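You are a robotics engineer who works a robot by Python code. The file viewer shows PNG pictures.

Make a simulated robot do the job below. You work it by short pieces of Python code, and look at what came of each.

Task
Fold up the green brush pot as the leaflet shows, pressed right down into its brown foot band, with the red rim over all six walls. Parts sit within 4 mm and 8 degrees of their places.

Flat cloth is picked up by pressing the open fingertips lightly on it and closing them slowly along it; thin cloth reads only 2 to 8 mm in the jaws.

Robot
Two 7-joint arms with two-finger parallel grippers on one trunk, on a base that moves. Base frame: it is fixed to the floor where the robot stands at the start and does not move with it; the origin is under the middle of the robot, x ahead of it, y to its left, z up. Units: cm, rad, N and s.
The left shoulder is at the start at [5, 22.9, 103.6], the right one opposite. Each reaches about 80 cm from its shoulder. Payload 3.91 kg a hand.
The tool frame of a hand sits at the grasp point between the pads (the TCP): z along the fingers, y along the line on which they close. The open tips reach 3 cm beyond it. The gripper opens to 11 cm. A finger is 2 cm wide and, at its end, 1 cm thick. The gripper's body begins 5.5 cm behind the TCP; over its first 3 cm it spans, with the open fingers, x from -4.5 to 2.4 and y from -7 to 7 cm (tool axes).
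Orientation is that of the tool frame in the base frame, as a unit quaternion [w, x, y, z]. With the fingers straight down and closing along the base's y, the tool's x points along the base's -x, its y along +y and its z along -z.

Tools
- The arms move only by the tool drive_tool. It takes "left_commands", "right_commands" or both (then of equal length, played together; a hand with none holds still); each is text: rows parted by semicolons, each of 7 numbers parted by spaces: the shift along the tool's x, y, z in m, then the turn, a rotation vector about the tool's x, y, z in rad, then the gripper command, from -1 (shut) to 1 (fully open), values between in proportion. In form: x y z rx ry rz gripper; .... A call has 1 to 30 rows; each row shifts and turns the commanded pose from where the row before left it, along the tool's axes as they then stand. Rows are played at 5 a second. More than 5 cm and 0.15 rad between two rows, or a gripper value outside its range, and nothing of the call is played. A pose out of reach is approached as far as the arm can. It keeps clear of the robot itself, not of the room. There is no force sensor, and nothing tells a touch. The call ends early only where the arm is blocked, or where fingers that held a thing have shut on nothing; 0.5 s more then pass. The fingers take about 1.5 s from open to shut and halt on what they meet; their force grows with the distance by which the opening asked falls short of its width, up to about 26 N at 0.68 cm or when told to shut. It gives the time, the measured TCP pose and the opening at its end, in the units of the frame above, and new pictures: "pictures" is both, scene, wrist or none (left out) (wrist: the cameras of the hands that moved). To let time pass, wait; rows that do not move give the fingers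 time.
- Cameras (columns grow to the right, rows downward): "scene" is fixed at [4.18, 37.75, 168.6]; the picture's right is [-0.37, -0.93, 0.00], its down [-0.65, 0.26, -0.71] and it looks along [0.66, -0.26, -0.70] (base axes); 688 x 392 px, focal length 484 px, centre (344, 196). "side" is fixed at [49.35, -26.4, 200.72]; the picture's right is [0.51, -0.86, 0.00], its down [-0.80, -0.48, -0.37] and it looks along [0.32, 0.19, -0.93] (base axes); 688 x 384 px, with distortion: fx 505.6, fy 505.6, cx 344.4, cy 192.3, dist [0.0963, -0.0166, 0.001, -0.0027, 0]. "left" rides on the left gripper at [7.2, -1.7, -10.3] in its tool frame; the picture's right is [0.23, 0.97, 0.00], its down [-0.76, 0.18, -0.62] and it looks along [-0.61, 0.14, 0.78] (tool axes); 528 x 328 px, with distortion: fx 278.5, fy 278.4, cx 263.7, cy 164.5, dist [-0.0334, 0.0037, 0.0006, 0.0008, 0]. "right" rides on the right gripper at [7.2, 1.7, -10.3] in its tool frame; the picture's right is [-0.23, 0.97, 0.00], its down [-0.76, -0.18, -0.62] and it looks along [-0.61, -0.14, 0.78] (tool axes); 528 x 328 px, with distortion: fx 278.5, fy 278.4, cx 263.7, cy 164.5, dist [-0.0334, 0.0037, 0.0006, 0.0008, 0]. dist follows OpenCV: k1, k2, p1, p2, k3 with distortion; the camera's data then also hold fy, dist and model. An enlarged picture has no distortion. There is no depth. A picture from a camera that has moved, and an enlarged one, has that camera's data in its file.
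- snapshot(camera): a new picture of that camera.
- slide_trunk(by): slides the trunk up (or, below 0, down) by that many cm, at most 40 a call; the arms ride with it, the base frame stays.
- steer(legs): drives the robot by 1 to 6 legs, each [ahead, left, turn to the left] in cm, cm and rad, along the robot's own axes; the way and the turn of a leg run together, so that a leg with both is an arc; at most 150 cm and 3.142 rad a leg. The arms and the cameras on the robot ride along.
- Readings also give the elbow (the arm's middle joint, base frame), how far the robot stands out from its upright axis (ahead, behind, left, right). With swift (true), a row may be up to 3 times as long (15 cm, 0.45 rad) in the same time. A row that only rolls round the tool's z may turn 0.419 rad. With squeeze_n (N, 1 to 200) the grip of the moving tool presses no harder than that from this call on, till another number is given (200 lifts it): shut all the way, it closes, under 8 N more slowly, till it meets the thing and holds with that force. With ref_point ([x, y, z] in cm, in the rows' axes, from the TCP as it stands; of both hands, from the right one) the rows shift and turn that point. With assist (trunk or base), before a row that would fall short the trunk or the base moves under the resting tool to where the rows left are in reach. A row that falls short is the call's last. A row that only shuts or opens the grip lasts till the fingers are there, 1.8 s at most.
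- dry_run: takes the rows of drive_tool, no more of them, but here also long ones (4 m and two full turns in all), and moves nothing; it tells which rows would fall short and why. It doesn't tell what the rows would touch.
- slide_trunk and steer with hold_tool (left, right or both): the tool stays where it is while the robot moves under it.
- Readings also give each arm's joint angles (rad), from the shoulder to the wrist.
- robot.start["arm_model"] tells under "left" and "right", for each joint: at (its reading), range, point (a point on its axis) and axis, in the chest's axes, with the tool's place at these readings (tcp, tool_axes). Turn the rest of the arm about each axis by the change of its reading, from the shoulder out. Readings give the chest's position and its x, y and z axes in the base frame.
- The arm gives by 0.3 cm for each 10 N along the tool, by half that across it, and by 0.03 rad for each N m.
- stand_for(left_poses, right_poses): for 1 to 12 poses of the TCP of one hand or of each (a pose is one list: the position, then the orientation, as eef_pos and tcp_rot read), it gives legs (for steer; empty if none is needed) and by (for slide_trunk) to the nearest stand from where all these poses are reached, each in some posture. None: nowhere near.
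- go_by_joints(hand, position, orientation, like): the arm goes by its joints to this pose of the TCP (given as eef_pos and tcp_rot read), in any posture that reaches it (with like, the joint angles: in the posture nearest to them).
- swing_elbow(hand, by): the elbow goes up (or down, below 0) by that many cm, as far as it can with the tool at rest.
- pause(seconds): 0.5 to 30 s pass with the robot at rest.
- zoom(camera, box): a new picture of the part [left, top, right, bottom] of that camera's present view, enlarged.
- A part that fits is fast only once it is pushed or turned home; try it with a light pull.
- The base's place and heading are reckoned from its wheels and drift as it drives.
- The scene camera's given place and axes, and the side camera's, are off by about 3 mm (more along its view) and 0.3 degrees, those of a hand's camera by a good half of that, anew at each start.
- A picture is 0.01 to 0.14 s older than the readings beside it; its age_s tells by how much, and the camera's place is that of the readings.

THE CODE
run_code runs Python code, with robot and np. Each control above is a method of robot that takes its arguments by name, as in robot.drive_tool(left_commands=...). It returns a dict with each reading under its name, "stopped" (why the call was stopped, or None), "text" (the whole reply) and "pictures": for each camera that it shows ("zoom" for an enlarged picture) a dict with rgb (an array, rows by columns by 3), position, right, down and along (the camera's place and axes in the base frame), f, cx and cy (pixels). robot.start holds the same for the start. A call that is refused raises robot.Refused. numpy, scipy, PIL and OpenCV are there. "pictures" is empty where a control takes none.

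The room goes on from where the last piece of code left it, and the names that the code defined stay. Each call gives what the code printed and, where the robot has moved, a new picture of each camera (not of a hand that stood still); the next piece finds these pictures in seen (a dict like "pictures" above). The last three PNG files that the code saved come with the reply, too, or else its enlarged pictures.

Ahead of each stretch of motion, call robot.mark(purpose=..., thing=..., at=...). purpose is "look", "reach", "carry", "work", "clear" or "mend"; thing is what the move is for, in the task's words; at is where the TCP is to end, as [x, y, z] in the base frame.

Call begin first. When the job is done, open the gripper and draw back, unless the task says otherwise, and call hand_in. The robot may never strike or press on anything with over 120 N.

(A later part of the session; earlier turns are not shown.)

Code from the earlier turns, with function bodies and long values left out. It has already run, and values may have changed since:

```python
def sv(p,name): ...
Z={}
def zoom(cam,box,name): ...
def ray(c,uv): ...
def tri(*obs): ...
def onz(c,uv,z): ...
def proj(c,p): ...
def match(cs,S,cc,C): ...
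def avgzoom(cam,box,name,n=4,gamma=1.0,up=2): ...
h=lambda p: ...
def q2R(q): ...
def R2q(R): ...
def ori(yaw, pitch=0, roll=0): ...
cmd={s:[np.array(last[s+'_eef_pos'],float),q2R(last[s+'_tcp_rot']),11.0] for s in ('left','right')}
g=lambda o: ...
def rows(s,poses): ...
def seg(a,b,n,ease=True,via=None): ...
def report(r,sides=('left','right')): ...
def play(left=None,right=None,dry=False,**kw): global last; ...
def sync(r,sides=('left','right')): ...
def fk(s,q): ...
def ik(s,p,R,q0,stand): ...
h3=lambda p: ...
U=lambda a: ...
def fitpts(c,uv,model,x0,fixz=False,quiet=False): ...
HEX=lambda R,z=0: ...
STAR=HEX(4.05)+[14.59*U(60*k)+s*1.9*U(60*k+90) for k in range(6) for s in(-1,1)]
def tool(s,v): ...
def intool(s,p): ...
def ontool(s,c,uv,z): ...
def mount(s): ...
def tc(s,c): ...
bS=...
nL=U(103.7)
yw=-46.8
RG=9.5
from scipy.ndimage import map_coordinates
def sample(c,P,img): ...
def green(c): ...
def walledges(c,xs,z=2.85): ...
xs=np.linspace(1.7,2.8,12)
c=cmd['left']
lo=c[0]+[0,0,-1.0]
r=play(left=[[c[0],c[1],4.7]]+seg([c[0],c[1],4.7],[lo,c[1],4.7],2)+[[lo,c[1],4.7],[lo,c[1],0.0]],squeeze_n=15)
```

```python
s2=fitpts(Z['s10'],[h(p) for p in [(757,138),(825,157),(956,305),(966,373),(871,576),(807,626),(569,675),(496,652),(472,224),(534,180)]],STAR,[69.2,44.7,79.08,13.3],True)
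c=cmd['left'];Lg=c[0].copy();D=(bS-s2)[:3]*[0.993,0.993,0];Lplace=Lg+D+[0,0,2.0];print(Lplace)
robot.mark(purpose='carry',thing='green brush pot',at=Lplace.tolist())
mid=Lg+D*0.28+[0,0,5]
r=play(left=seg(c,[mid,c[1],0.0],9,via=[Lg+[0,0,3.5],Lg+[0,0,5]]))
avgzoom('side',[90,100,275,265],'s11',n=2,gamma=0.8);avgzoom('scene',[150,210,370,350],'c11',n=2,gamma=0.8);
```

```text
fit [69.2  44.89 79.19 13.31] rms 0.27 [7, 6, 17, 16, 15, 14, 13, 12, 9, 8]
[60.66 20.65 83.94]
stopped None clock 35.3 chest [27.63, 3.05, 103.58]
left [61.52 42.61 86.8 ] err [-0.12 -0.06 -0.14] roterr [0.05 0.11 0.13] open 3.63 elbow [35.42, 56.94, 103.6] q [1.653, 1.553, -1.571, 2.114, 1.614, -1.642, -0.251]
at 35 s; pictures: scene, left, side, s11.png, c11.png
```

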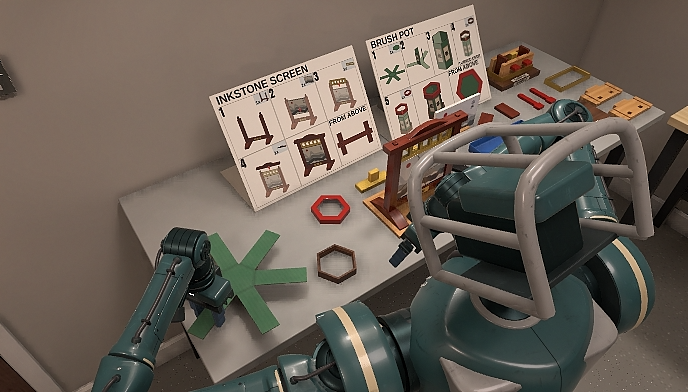

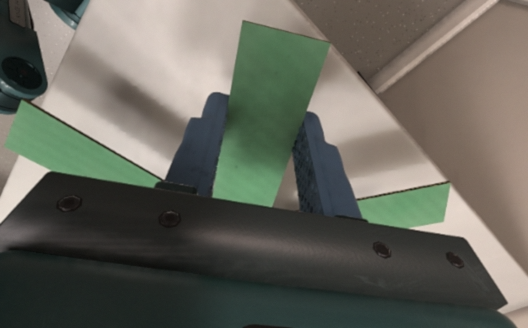

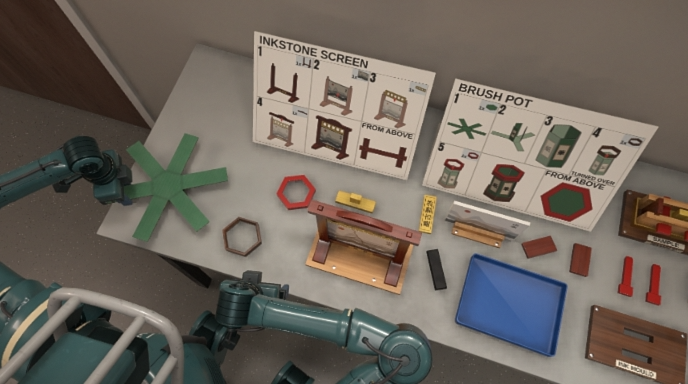

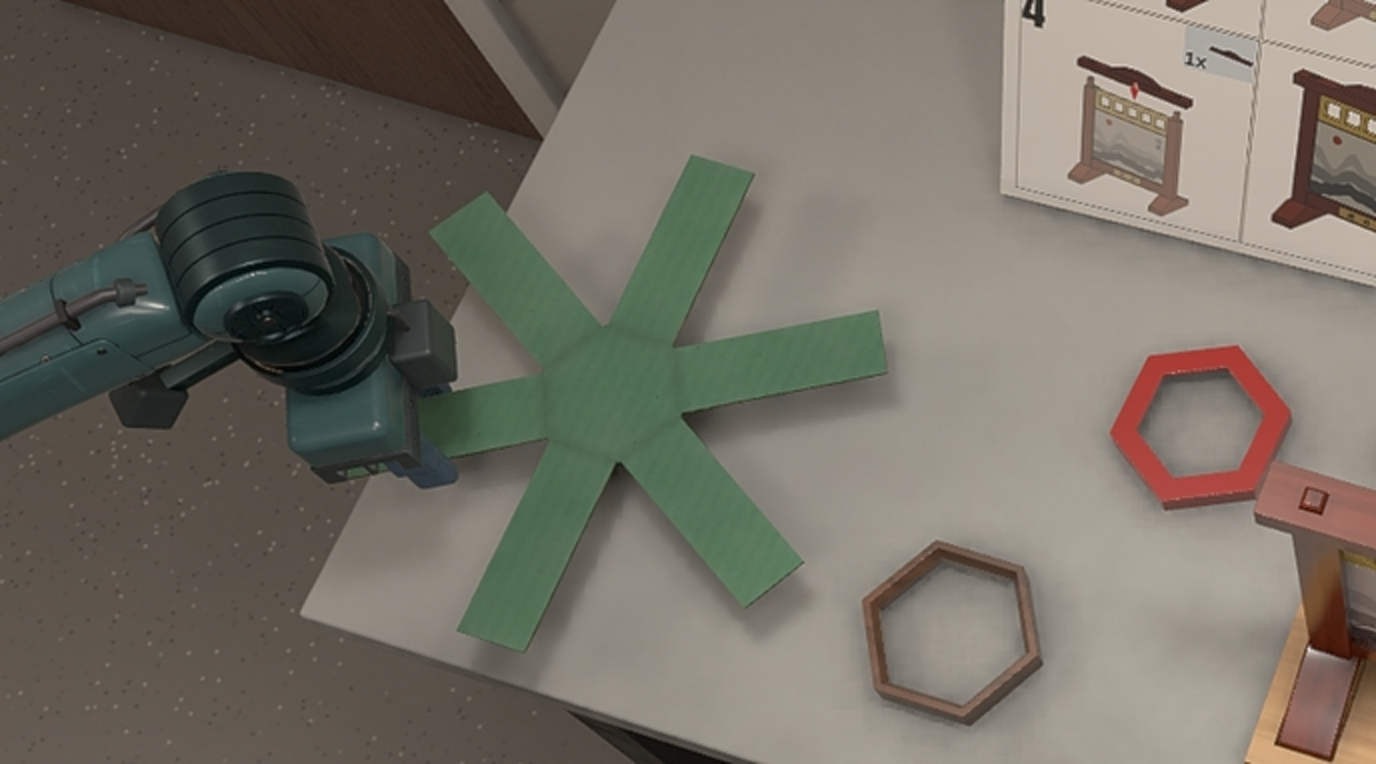

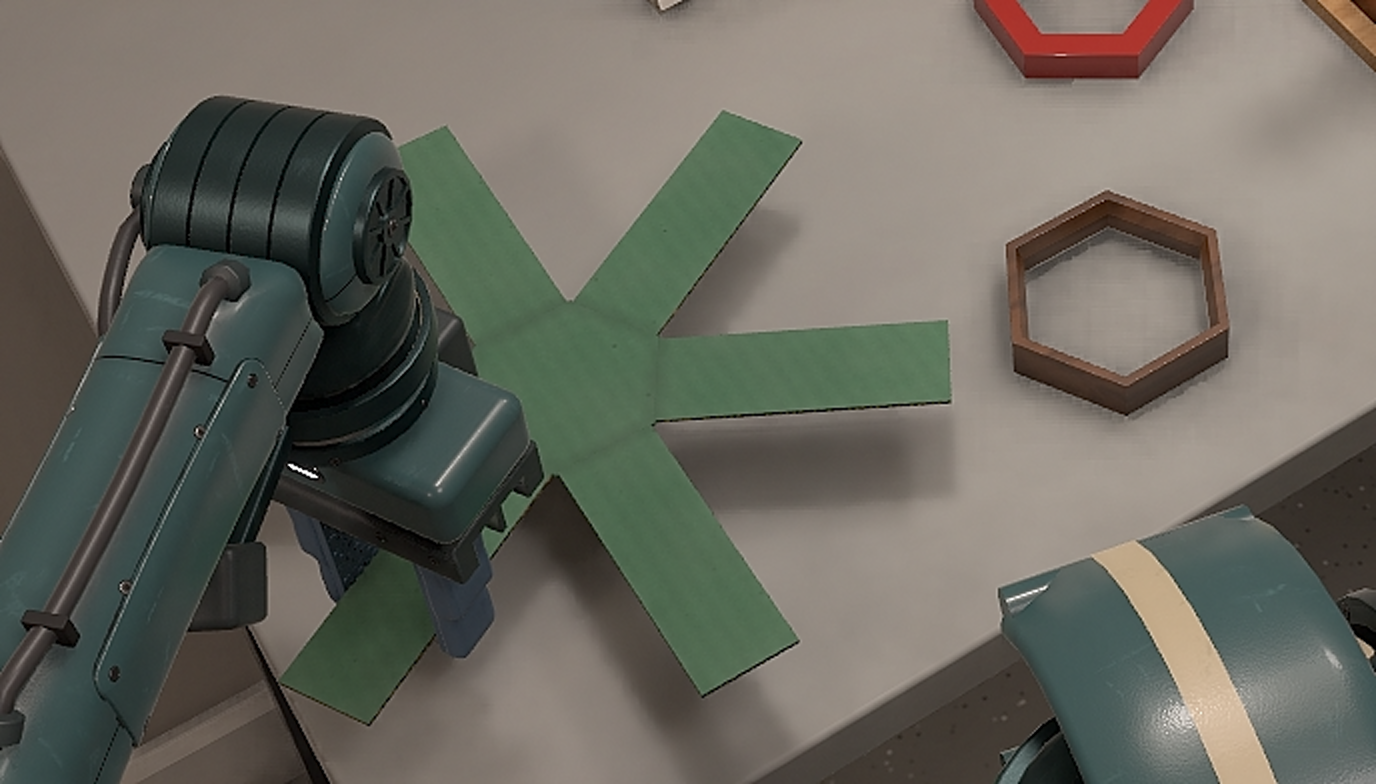

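```python
zs=[]
for s_,c_ in [((878,310),(724,110)),((888,372),(802,140)),((803,562),(947,320)),((745,607),(951,402)),((525,651),(799,641)),((681,414),(660,336)),((618,462),(654,422)),((547,438),(554,474))]:
    p,e=tri((Z['s11'],h(s_)),(Z['c11'],h(c_)));zs.append(p[2]);print(p,e[0])
if min(zs)>82.3:
    c=cmd['left'];tgt=Lplace+[0,0,0.55]
    r=play(left=seg(c,[tgt,ori(yw+0.1),0.0],14,via=[(c[0]+tgt)/2*[1,1,0]+[0,0,c[0][2]],tgt+[0,0,2.2]]))
    avgzoom('side',[210,207,275,265],'s6',n=3,gamma=0.7);avgzoom('scene',[300,233,373,295],'c6',n=3,gamma=0.7);avgzoom('right',[270,40,450,190],'r6',n=2,gamma=0.7);
```

```text
[80.25 26.96 84.07] 0.199865716674336
[77.57 24.39 83.96] 0.20653114341842538
[66.47 21.77 84.2 ] 0.21796325813413436
[62.91 22.86 84.1 ] 0.1473878567146485
[55.17 31.04 84.27] 0.12187314266593333
[69.8  32.3  84.24] 0.16537795495445348
[65.91 33.46 84.33] 0.2007197147060548
[65.   37.47 84.41] 0.1472126151075706
stopped None clock 38.4 chest [27.63, 3.05, 103.55]
left [60.4  20.6  84.43] err [-0.26 -0.05 -0.06] roterr [0.05 0.11 0.03] open 3.63 elbow [52.8, 49.65, 103.85] q [1.592, 0.935, -1.593, 2.306, 1.576, -1.559, 0.557]
at 38 s; pictures: scene, left, side, s6.png, c6.png, r6.png
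```

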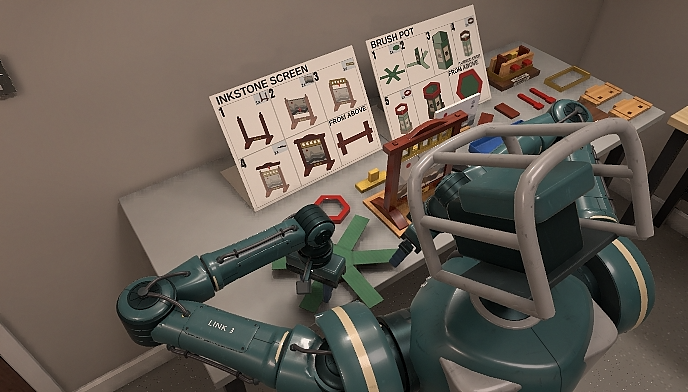

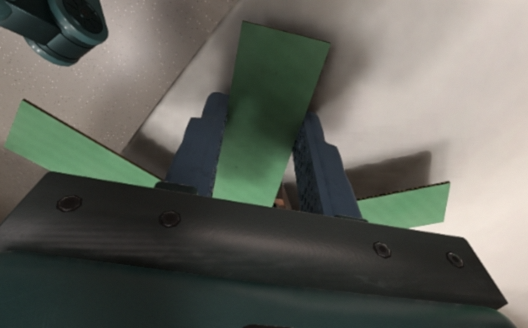

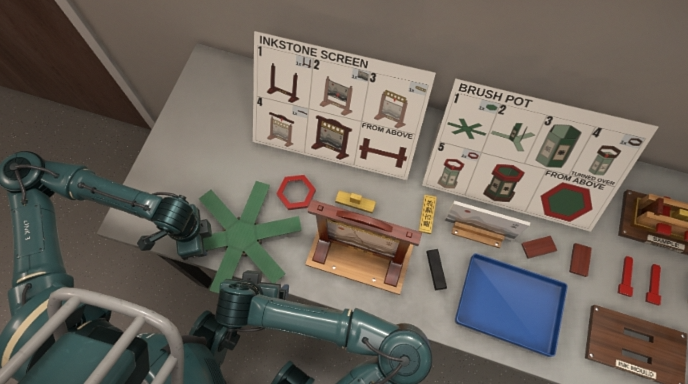

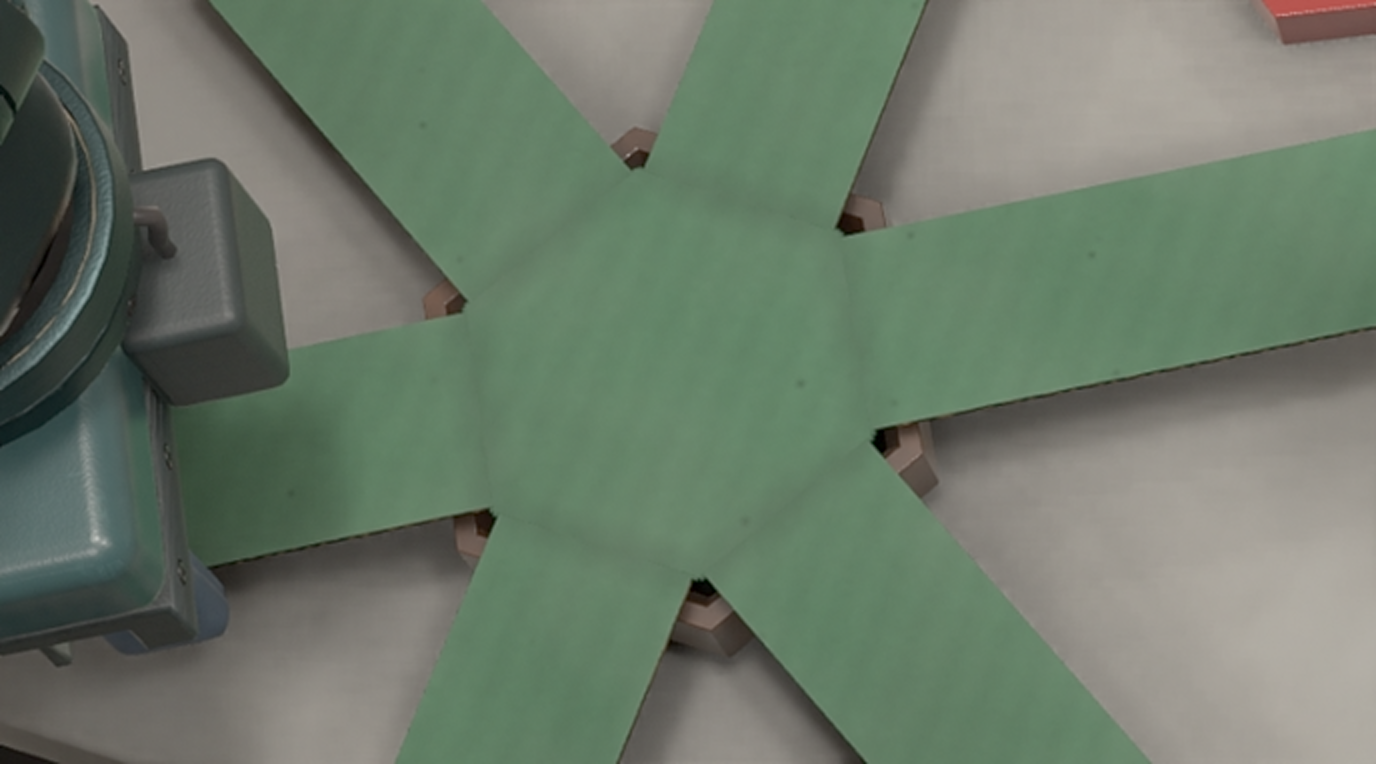

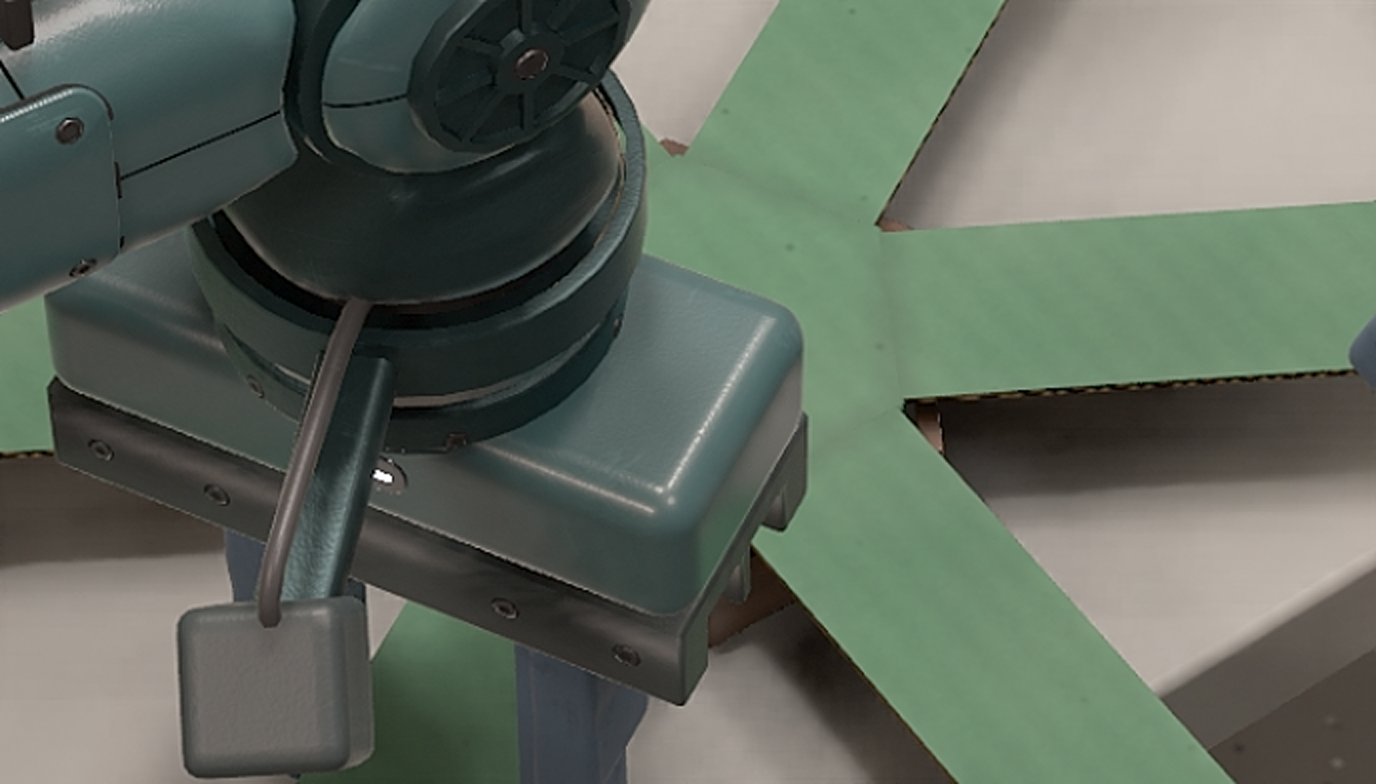

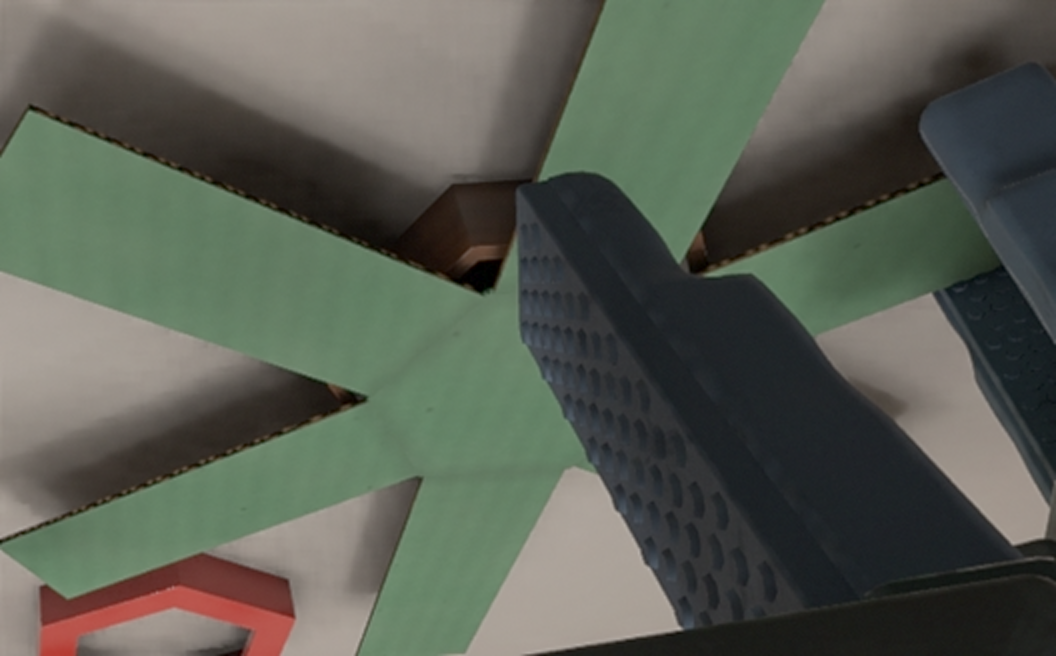

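```python
zs=[]
for s_,c_ in [((840,233),(678,155)),((874,436),(879,229)),((699,576),(903,404))]:
    p,e=tri((Z['s6'],h(s_)),(Z['c6'],h(c_)));zs.append(p[2]);print(p,e[0])
print('band',tri((Z['s6'],h((882,202))),(Z['c6'],h((667,138)))))
s3=fitpts(Z['s6'],[h(p) for p in [(638,169),(840,233),(874,436),(699,576),(493,511),(466,306)]],HEX(4.05),[67.8,14.1,np.mean(zs)+0.07,13.3],True)
b3=fitpts(Z['s6'],[h(p) for p in [(636,127),(882,202),(922,453),(712,630),(459,549),(423,298)]],HEX(5.01),[67.8,14.1,80.9,13.3],True)
print(b3-s3)
```

```text
[71.78 12.93 81.67] 0.2539573624831247
[68.85 10.15 81.63] 0.24886036283660495
[64.96 11.31 81.78] 0.21399344852253022
band (array([72.79, 12.8 , 80.98]), [0.22188738165438907, 0.22188738165437938])
fit [ 67.73  13.91 -26.21  12.97] rms 0.59 [0, 5, 4, 3, 2, 1]
fit [67.83 14.09 80.9  13.33] rms 0.38 [0, 5, 4, 3, 2, 1]
[  0.11   0.18 107.11   0.36]
at 38 s; pictures: none, as the robot has not moved
```

```python
c=cmd['left'];dy=0.3
tgt=c[0]+[0.11,0.18,-0.62]-np.radians(dy)*RG*U(yw+90)
r=play(left=seg(c,[tgt,ori(yw+0.1+dy),0.0],4,via=[tgt+[0,0,0.5]]))
avgzoom('side',[210,207,275,265],'s6',n=3,gamma=0.7);avgzoom('scene',[300,233,373,295],'c6',n=3,gamma=0.7);
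```

```text
stopped None clock 39.7 chest [27.62, 3.05, 103.55]
left [60.65 20.74 83.93] err [-0.09 -0.05  0.06] roterr [ 0.05  0.11 -0.27] open 3.63 elbow [52.34, 49.52, 103.75] q [1.578, 0.941, -1.602, 2.304, 1.557, -1.548, 0.552]
at 40 s; pictures: scene, left, side, s6.png, c6.png
```

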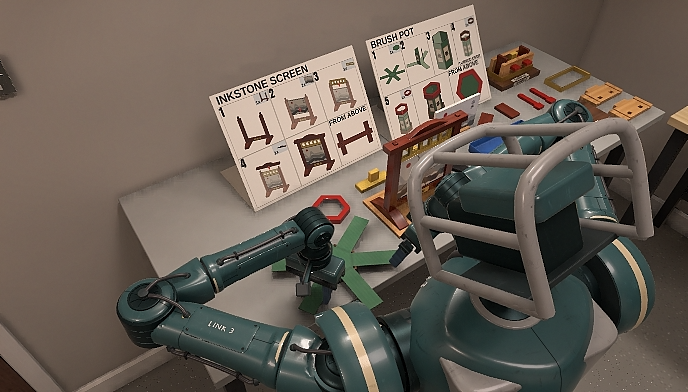

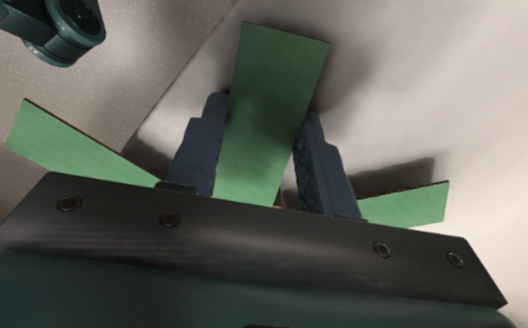

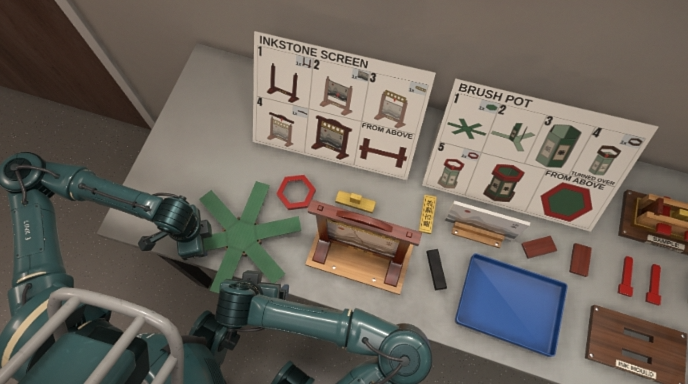

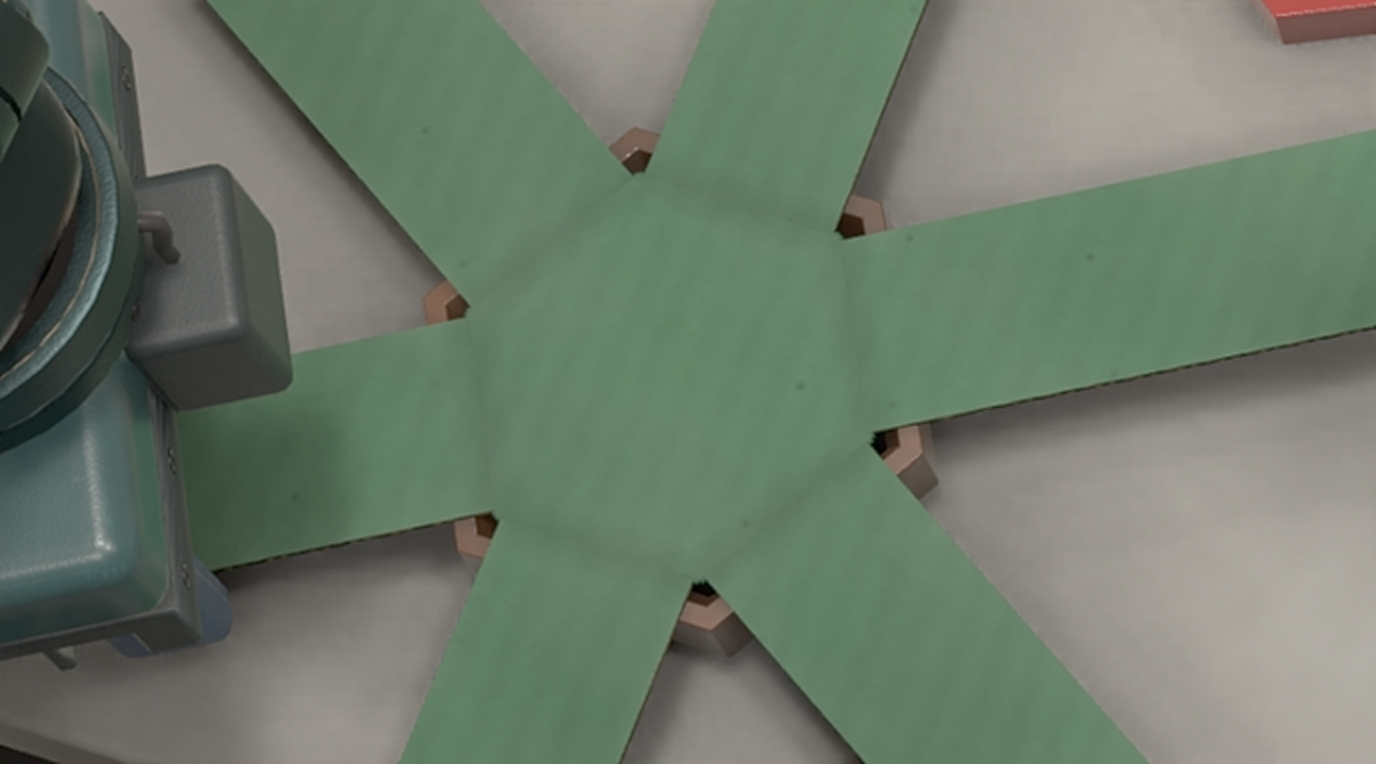

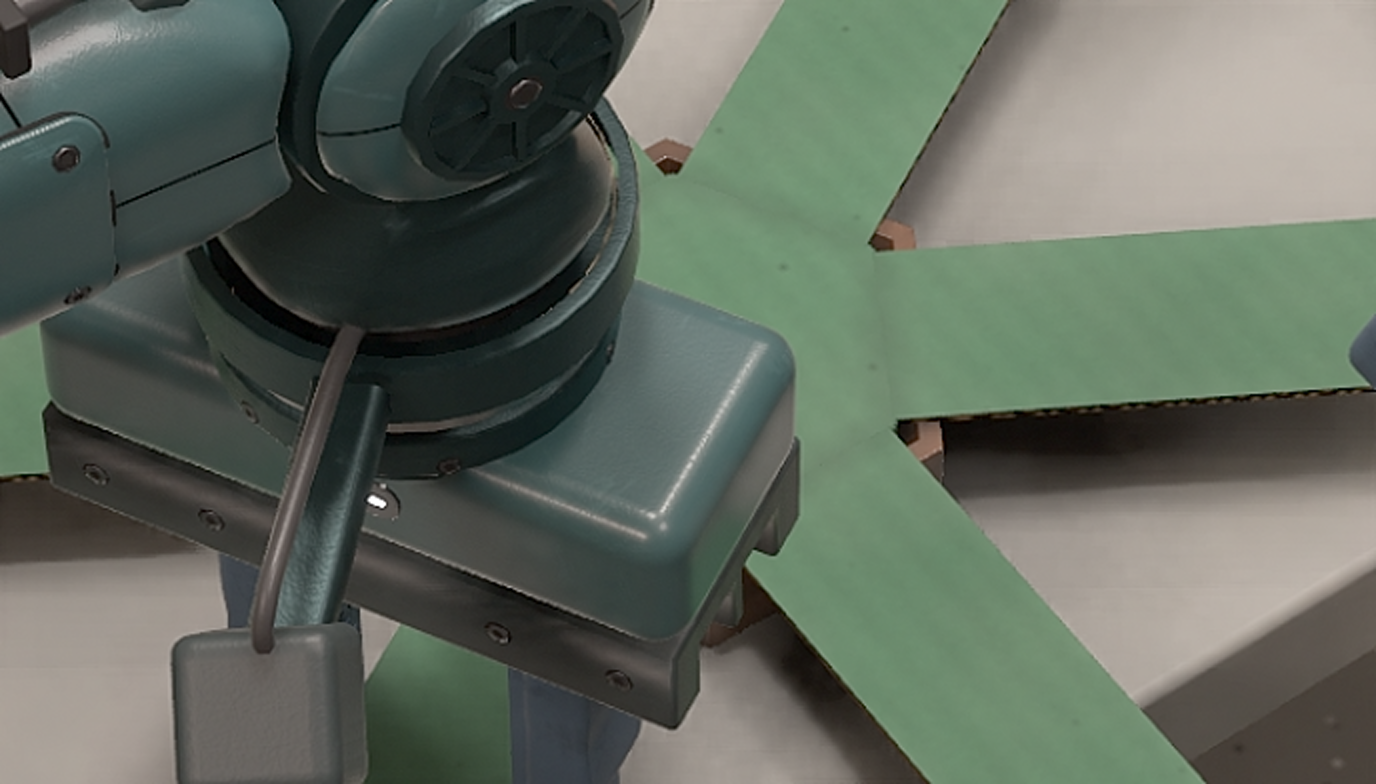

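```python
zs=[]
for s_,c_ in [((839,236),(670,174)),((873,438),(871,248)),((700,580),(895,425))]:
    p,e=tri((Z['s6'],h(s_)),(Z['c6'],h(c_)));zs.append(p[2]);print(p,e[0])
s3=fitpts(Z['s6'],[h(p) for p in [(639,174),(839,236),(873,438),(700,580),(495,515),(468,311)]],HEX(4.05),[67.8,14.1,np.mean(zs)+0.05,13.3],True)
print(b3-s3)
```

```text
[71.81 13.08 81.15] 0.2524312229049426
[68.89 10.29 81.11] 0.2402558972263346
[64.98 11.44 81.2 ] 0.21952719674944368
fit [ 67.76  14.05 -26.34  13.17] rms 0.34 [0, 5, 4, 3, 2, 1]
[  0.08   0.05 107.24   0.16]
at 40 s; pictures: none, as the robot has not moved
```

```python
PC=np.array([67.42,13.7,0]);TZ=79.95
c=cmd['left'];lw=np.array([68,33,99.])
lp_=seg([c[0],c[1],5.2],[lw,ori(-88,25),11.0],13,via=[c[0]+[0,0,7],c[0]+[1,6,13]])
for i,p in enumerate(lp_): p[2]=5.2 if i<3 else min(11,5.2+(i-2)*0.8)
cr=cmd['right']
rp_=[list(cr)]*6+seg(cr,[PC+[0,0,85.8],ori(-16.6),2.6],13,via=[PC+[-2,-3,92]])
play(left=lp_,right=rp_,dry=True)
robot.mark(purpose='clear',thing='green brush pot',at=lw.tolist())
r=play(left=[[c[0],c[1],5.2]])
robot.mark(purpose='reach',thing='green brush pot',at=(PC+[0,0,85.1]).tolist())
r=play(left=lp_,right=rp_)
avgzoom('scene',[300,233,373,295],'c6',n=3,gamma=0.7);avgzoom('right',[120,0,410,200],'r6',n=2,gamma=0.7,up=3);
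```

```text
every row is in reach
stopped None clock 40.2 chest [27.63, 3.05, 103.55]
left [60.64 20.75 83.92] err [-0.1  -0.04  0.05] roterr [0.05 0.11 0.14] open 5.19 elbow [52.34, 49.52, 103.75] q [1.578, 0.941, -1.602, 2.306, 1.557, -1.548, 0.56]
stopped None clock 44.5 chest [27.64, 3.04, 103.55]
left [67.88 32.95 98.9 ] err [-0.12 -0.05 -0.1 ] roterr [-0.   -0.05  0.  ] open 10.78 elbow [43.3, 54.93, 105.05] q [1.681, 1.279, -1.288, 1.84, 2.061, -1.662, -0.862]
right [67.26 13.86 85.74] err [-0.16  0.16 -0.06] roterr [-0.24 -0.08  0.05] open 4.12 elbow [63.06, -15.53, 106.8] q [1.67, -0.07, -1.639, 1.438, -1.464, 1.515, -1.353]
at 45 s; pictures: scene, right, left, side, c6.png, r6.png
```

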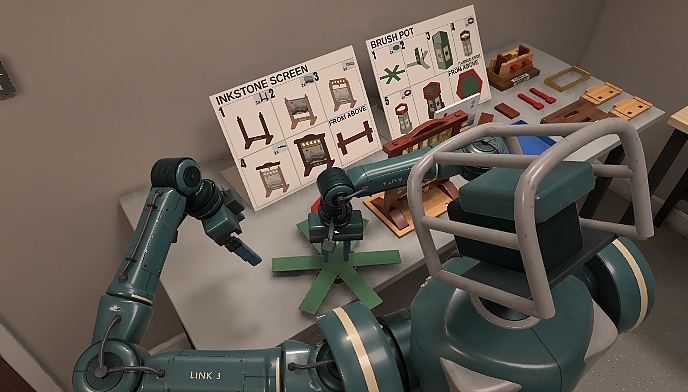

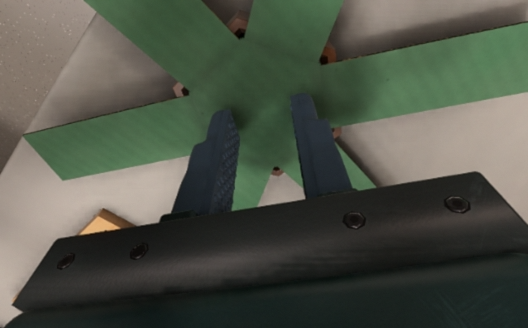

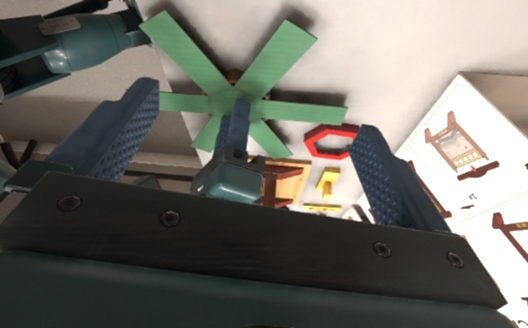

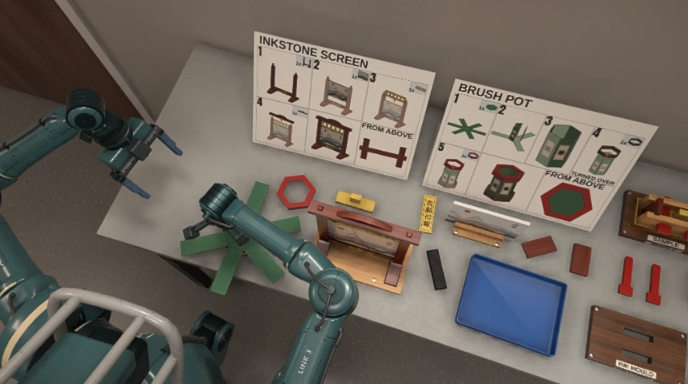

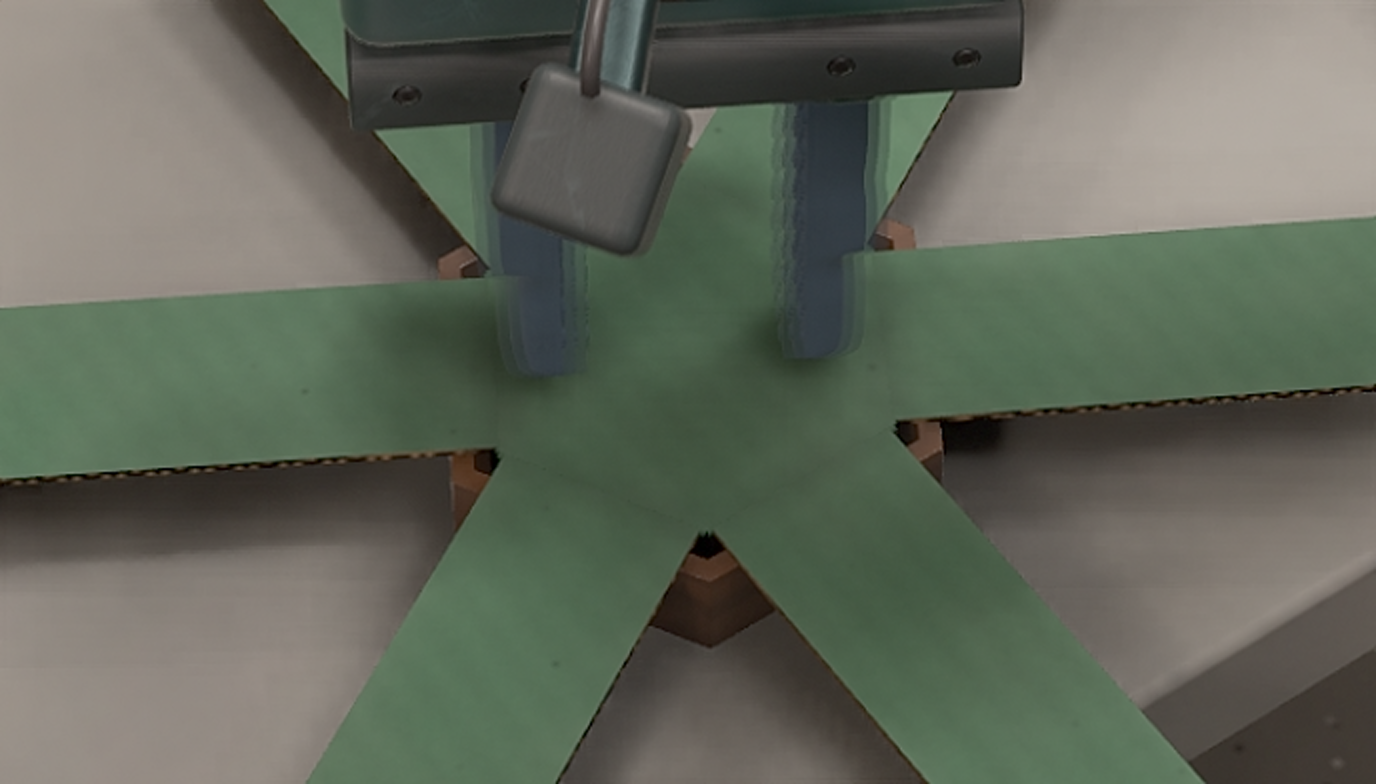

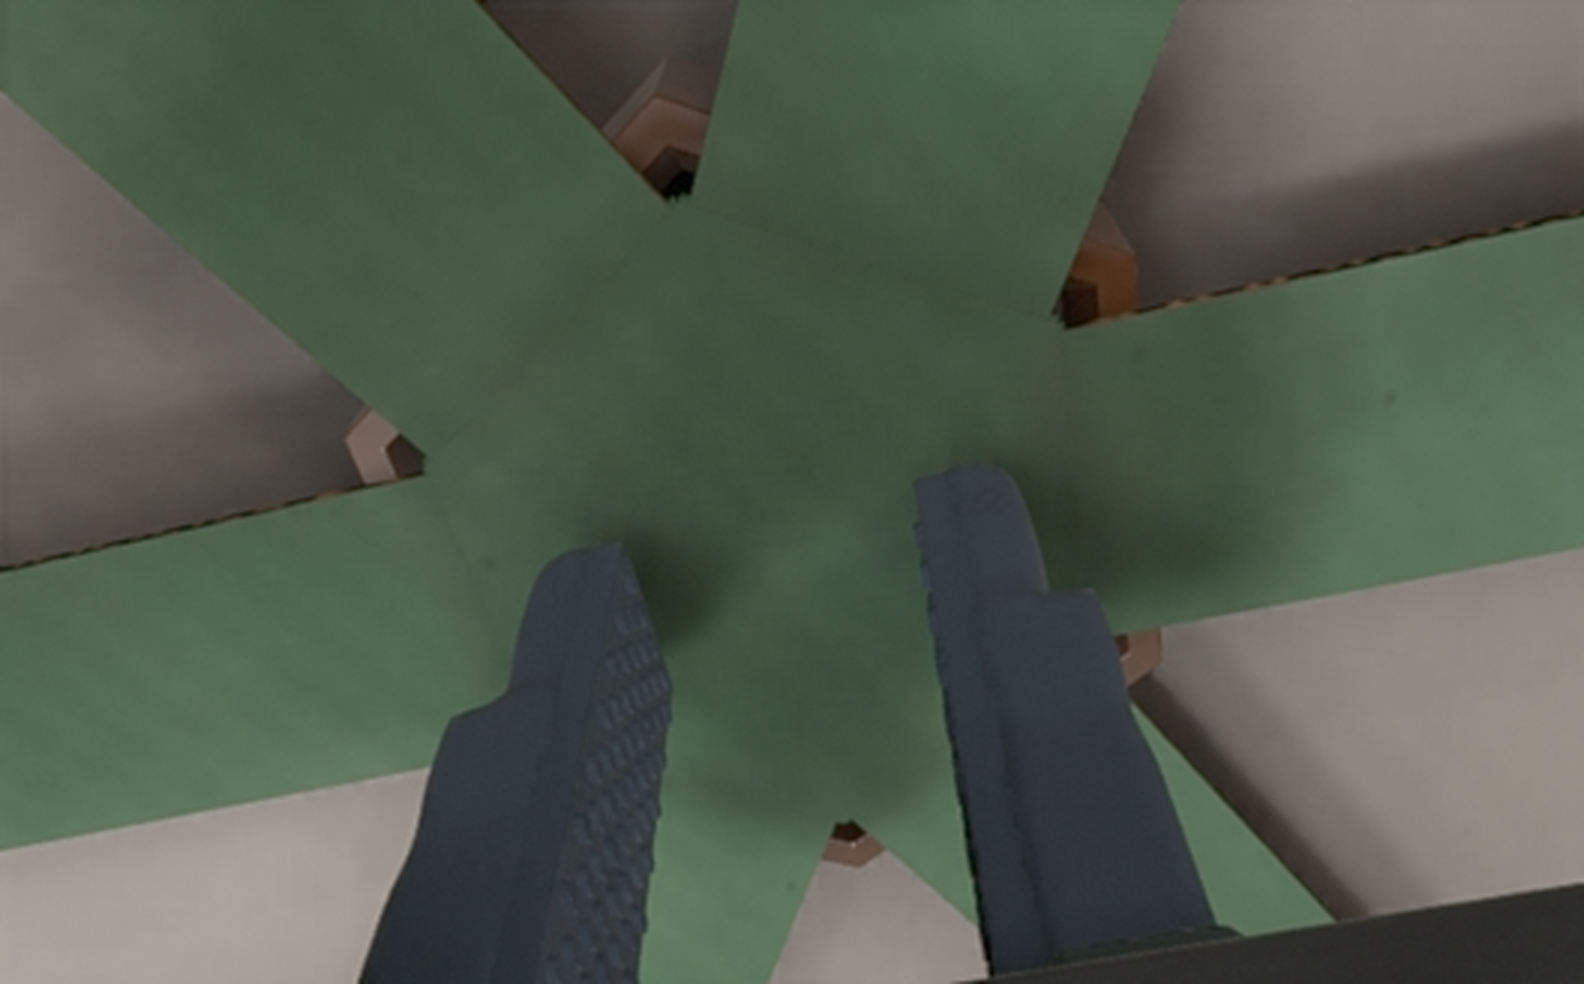

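```python
c=tc('right',Z['r6'])
x1=fitpts(c,[h3(p) for p in [(680,200),(1058,321),(425,465),(848,821)]],HEX(4.04),[0,0,3.6,30])
x2=fitpts(c,[h3(p) for p in [(655,94),(1137,258),(345,440),(863,867),(1163,662)]],HEX(5.0),[0,0,3.8,30])
```

```text
fit [-0.02 -0.11  3.79 29.83] rms 0.42 [5, 0, 4, 2]
fit [-0.08 -0.1   3.94 29.94] rms 0.64 [5, 0, 4, 2, 1]
at 45 s; pictures: none, as the robot has not moved
```

```python
PR=PC-0.1*U(73.4)
robot.mark(purpose='work',thing='green brush pot',at=(PR+[0,0,83.9]).tolist())
c=cmd['right']
path=seg(c,[PR+[0,0,85.15],c[1],2.6],3,ease=False);path+=seg(path[-1],[PR+[0,0,84.35],c[1],2.6],8,ease=False)
r=play(right=path)
def looks():
    avgzoom('scene',[265,195,410,310],'c7',n=2,gamma=0.7);avgzoom('left',[130,10,360,200],'l7',n=2,gamma=0.8,up=3)
looks()
```

```text
stopped None clock 47.3 chest [27.58, 3.03, 103.56]
right [67.25 13.71 85.03] err [-0.14  0.11  0.68] roterr [-0.05 -0.34 -0.08] open 2.64 elbow [63.3, -15.88, 105.99] q [1.658, -0.065, -1.648, 1.447, -1.48, 1.499, -1.347]
at 47 s; pictures: scene, right, side, c7.png, l7.png
```

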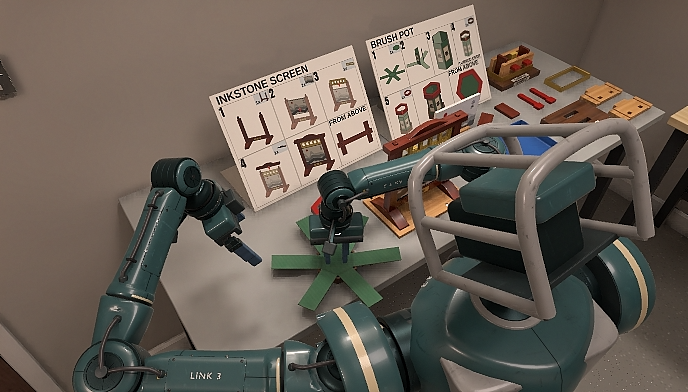

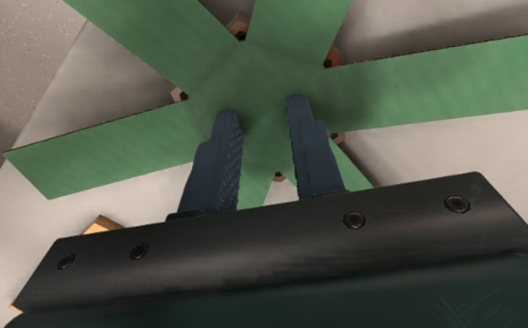

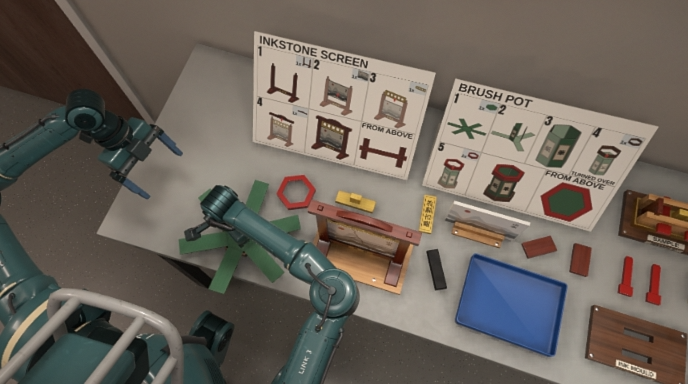

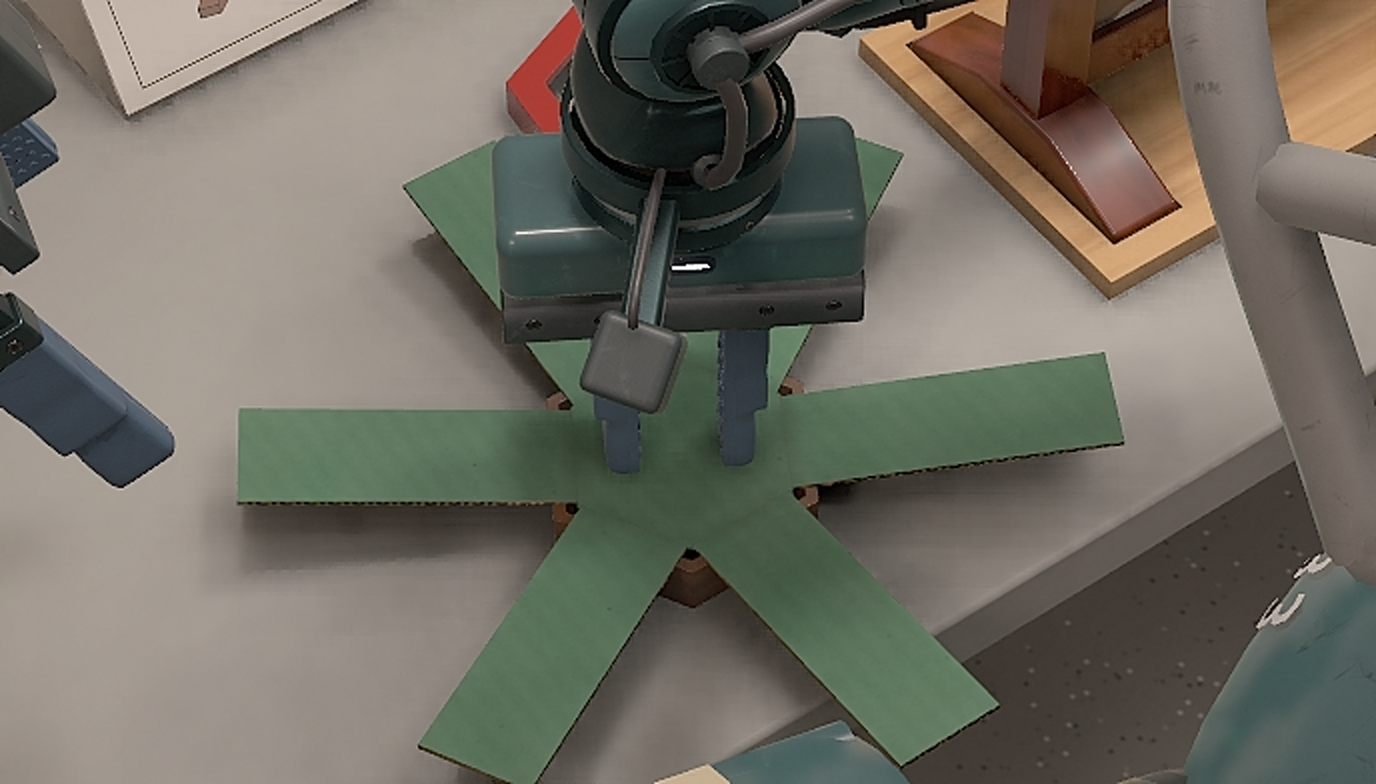

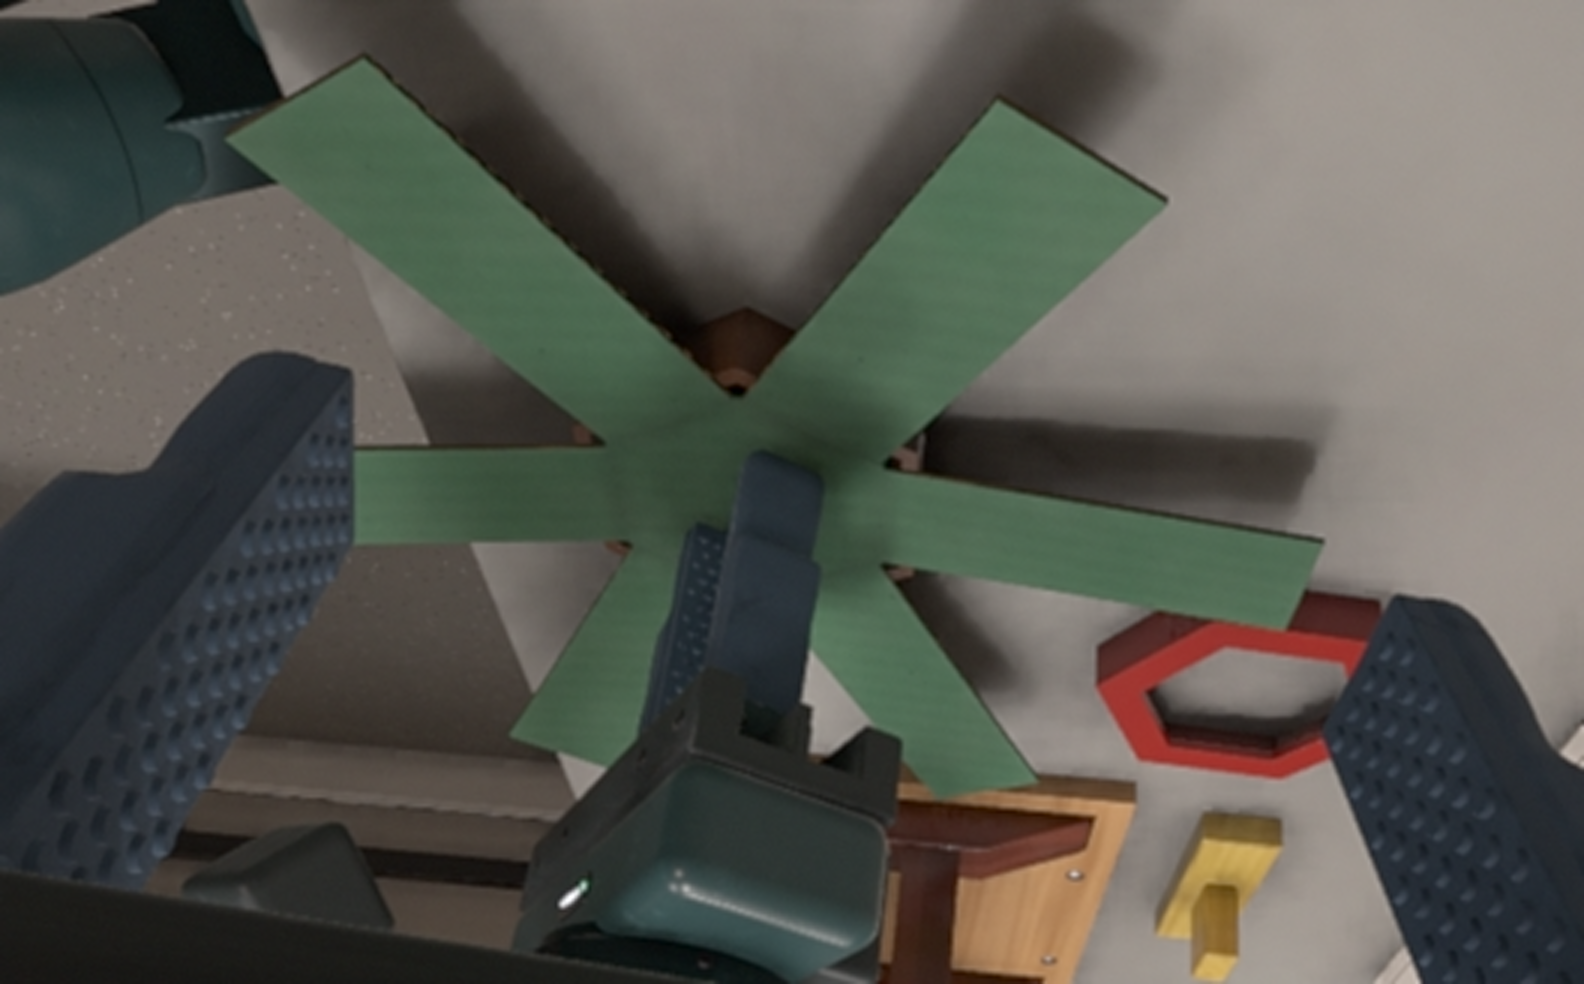

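```python
def wallpt(cen,a,th,s,L=11.05,w=1.9):
    return np.array(cen[:3])+(3.54+L*np.cos(np.radians(th)))*U(a)+s*w*U(a+90)+[0,0,L*np.sin(np.radians(th))]
def wallang(c,cen,uv):
    best=min((np.linalg.norm(proj(c,wallpt(cen,cen[3]+60*k,th,s))-uv),round(cen[3]+60*k),s,th) for k in range(6) for s in(-1,1) for th in np.arange(-3,100,0.25))
    return [round(float(v),2) for v in best]
for p in [(239,408),(238,501),(1104,352),(1124,442),(403,186),(903,153),(999,705),(418,745)]: print(wallang(Z['c7'],[68.2,14.3,81.0,13.4],h(p)))
c=cmd['right']
r=play(right=seg(c,[PR+[0,0,83.75],c[1],2.6],6,ease=False))
looks()
```

```text
[1.45, 73.0, -1.0, 7.0]
[0.77, 73.0, 1.0, 6.75]
[1.65, 253.0, 1.0, 6.25]
[1.27, 253.0, -1.0, 6.0]
[1.92, 13.0, 1.0, 5.75]
[1.75, 313.0, -1.0, 6.0]
[0.44, 193.0, 1.0, 6.0]
[0.38, 133.0, -1.0, 6.75]
stopped None clock 48.7 chest [27.49, 2.98, 103.42]
right [67.31 13.82 84.97] err [-0.08  0.22  1.22] roterr [ 0.06 -0.36 -0.08] open 2.64 elbow [63.17, -15.78, 105.76] q [1.655, -0.065, -1.649, 1.445, -1.482, 1.497, -1.349]
at 50 s; pictures: scene, side, c7.png, l7.png
```

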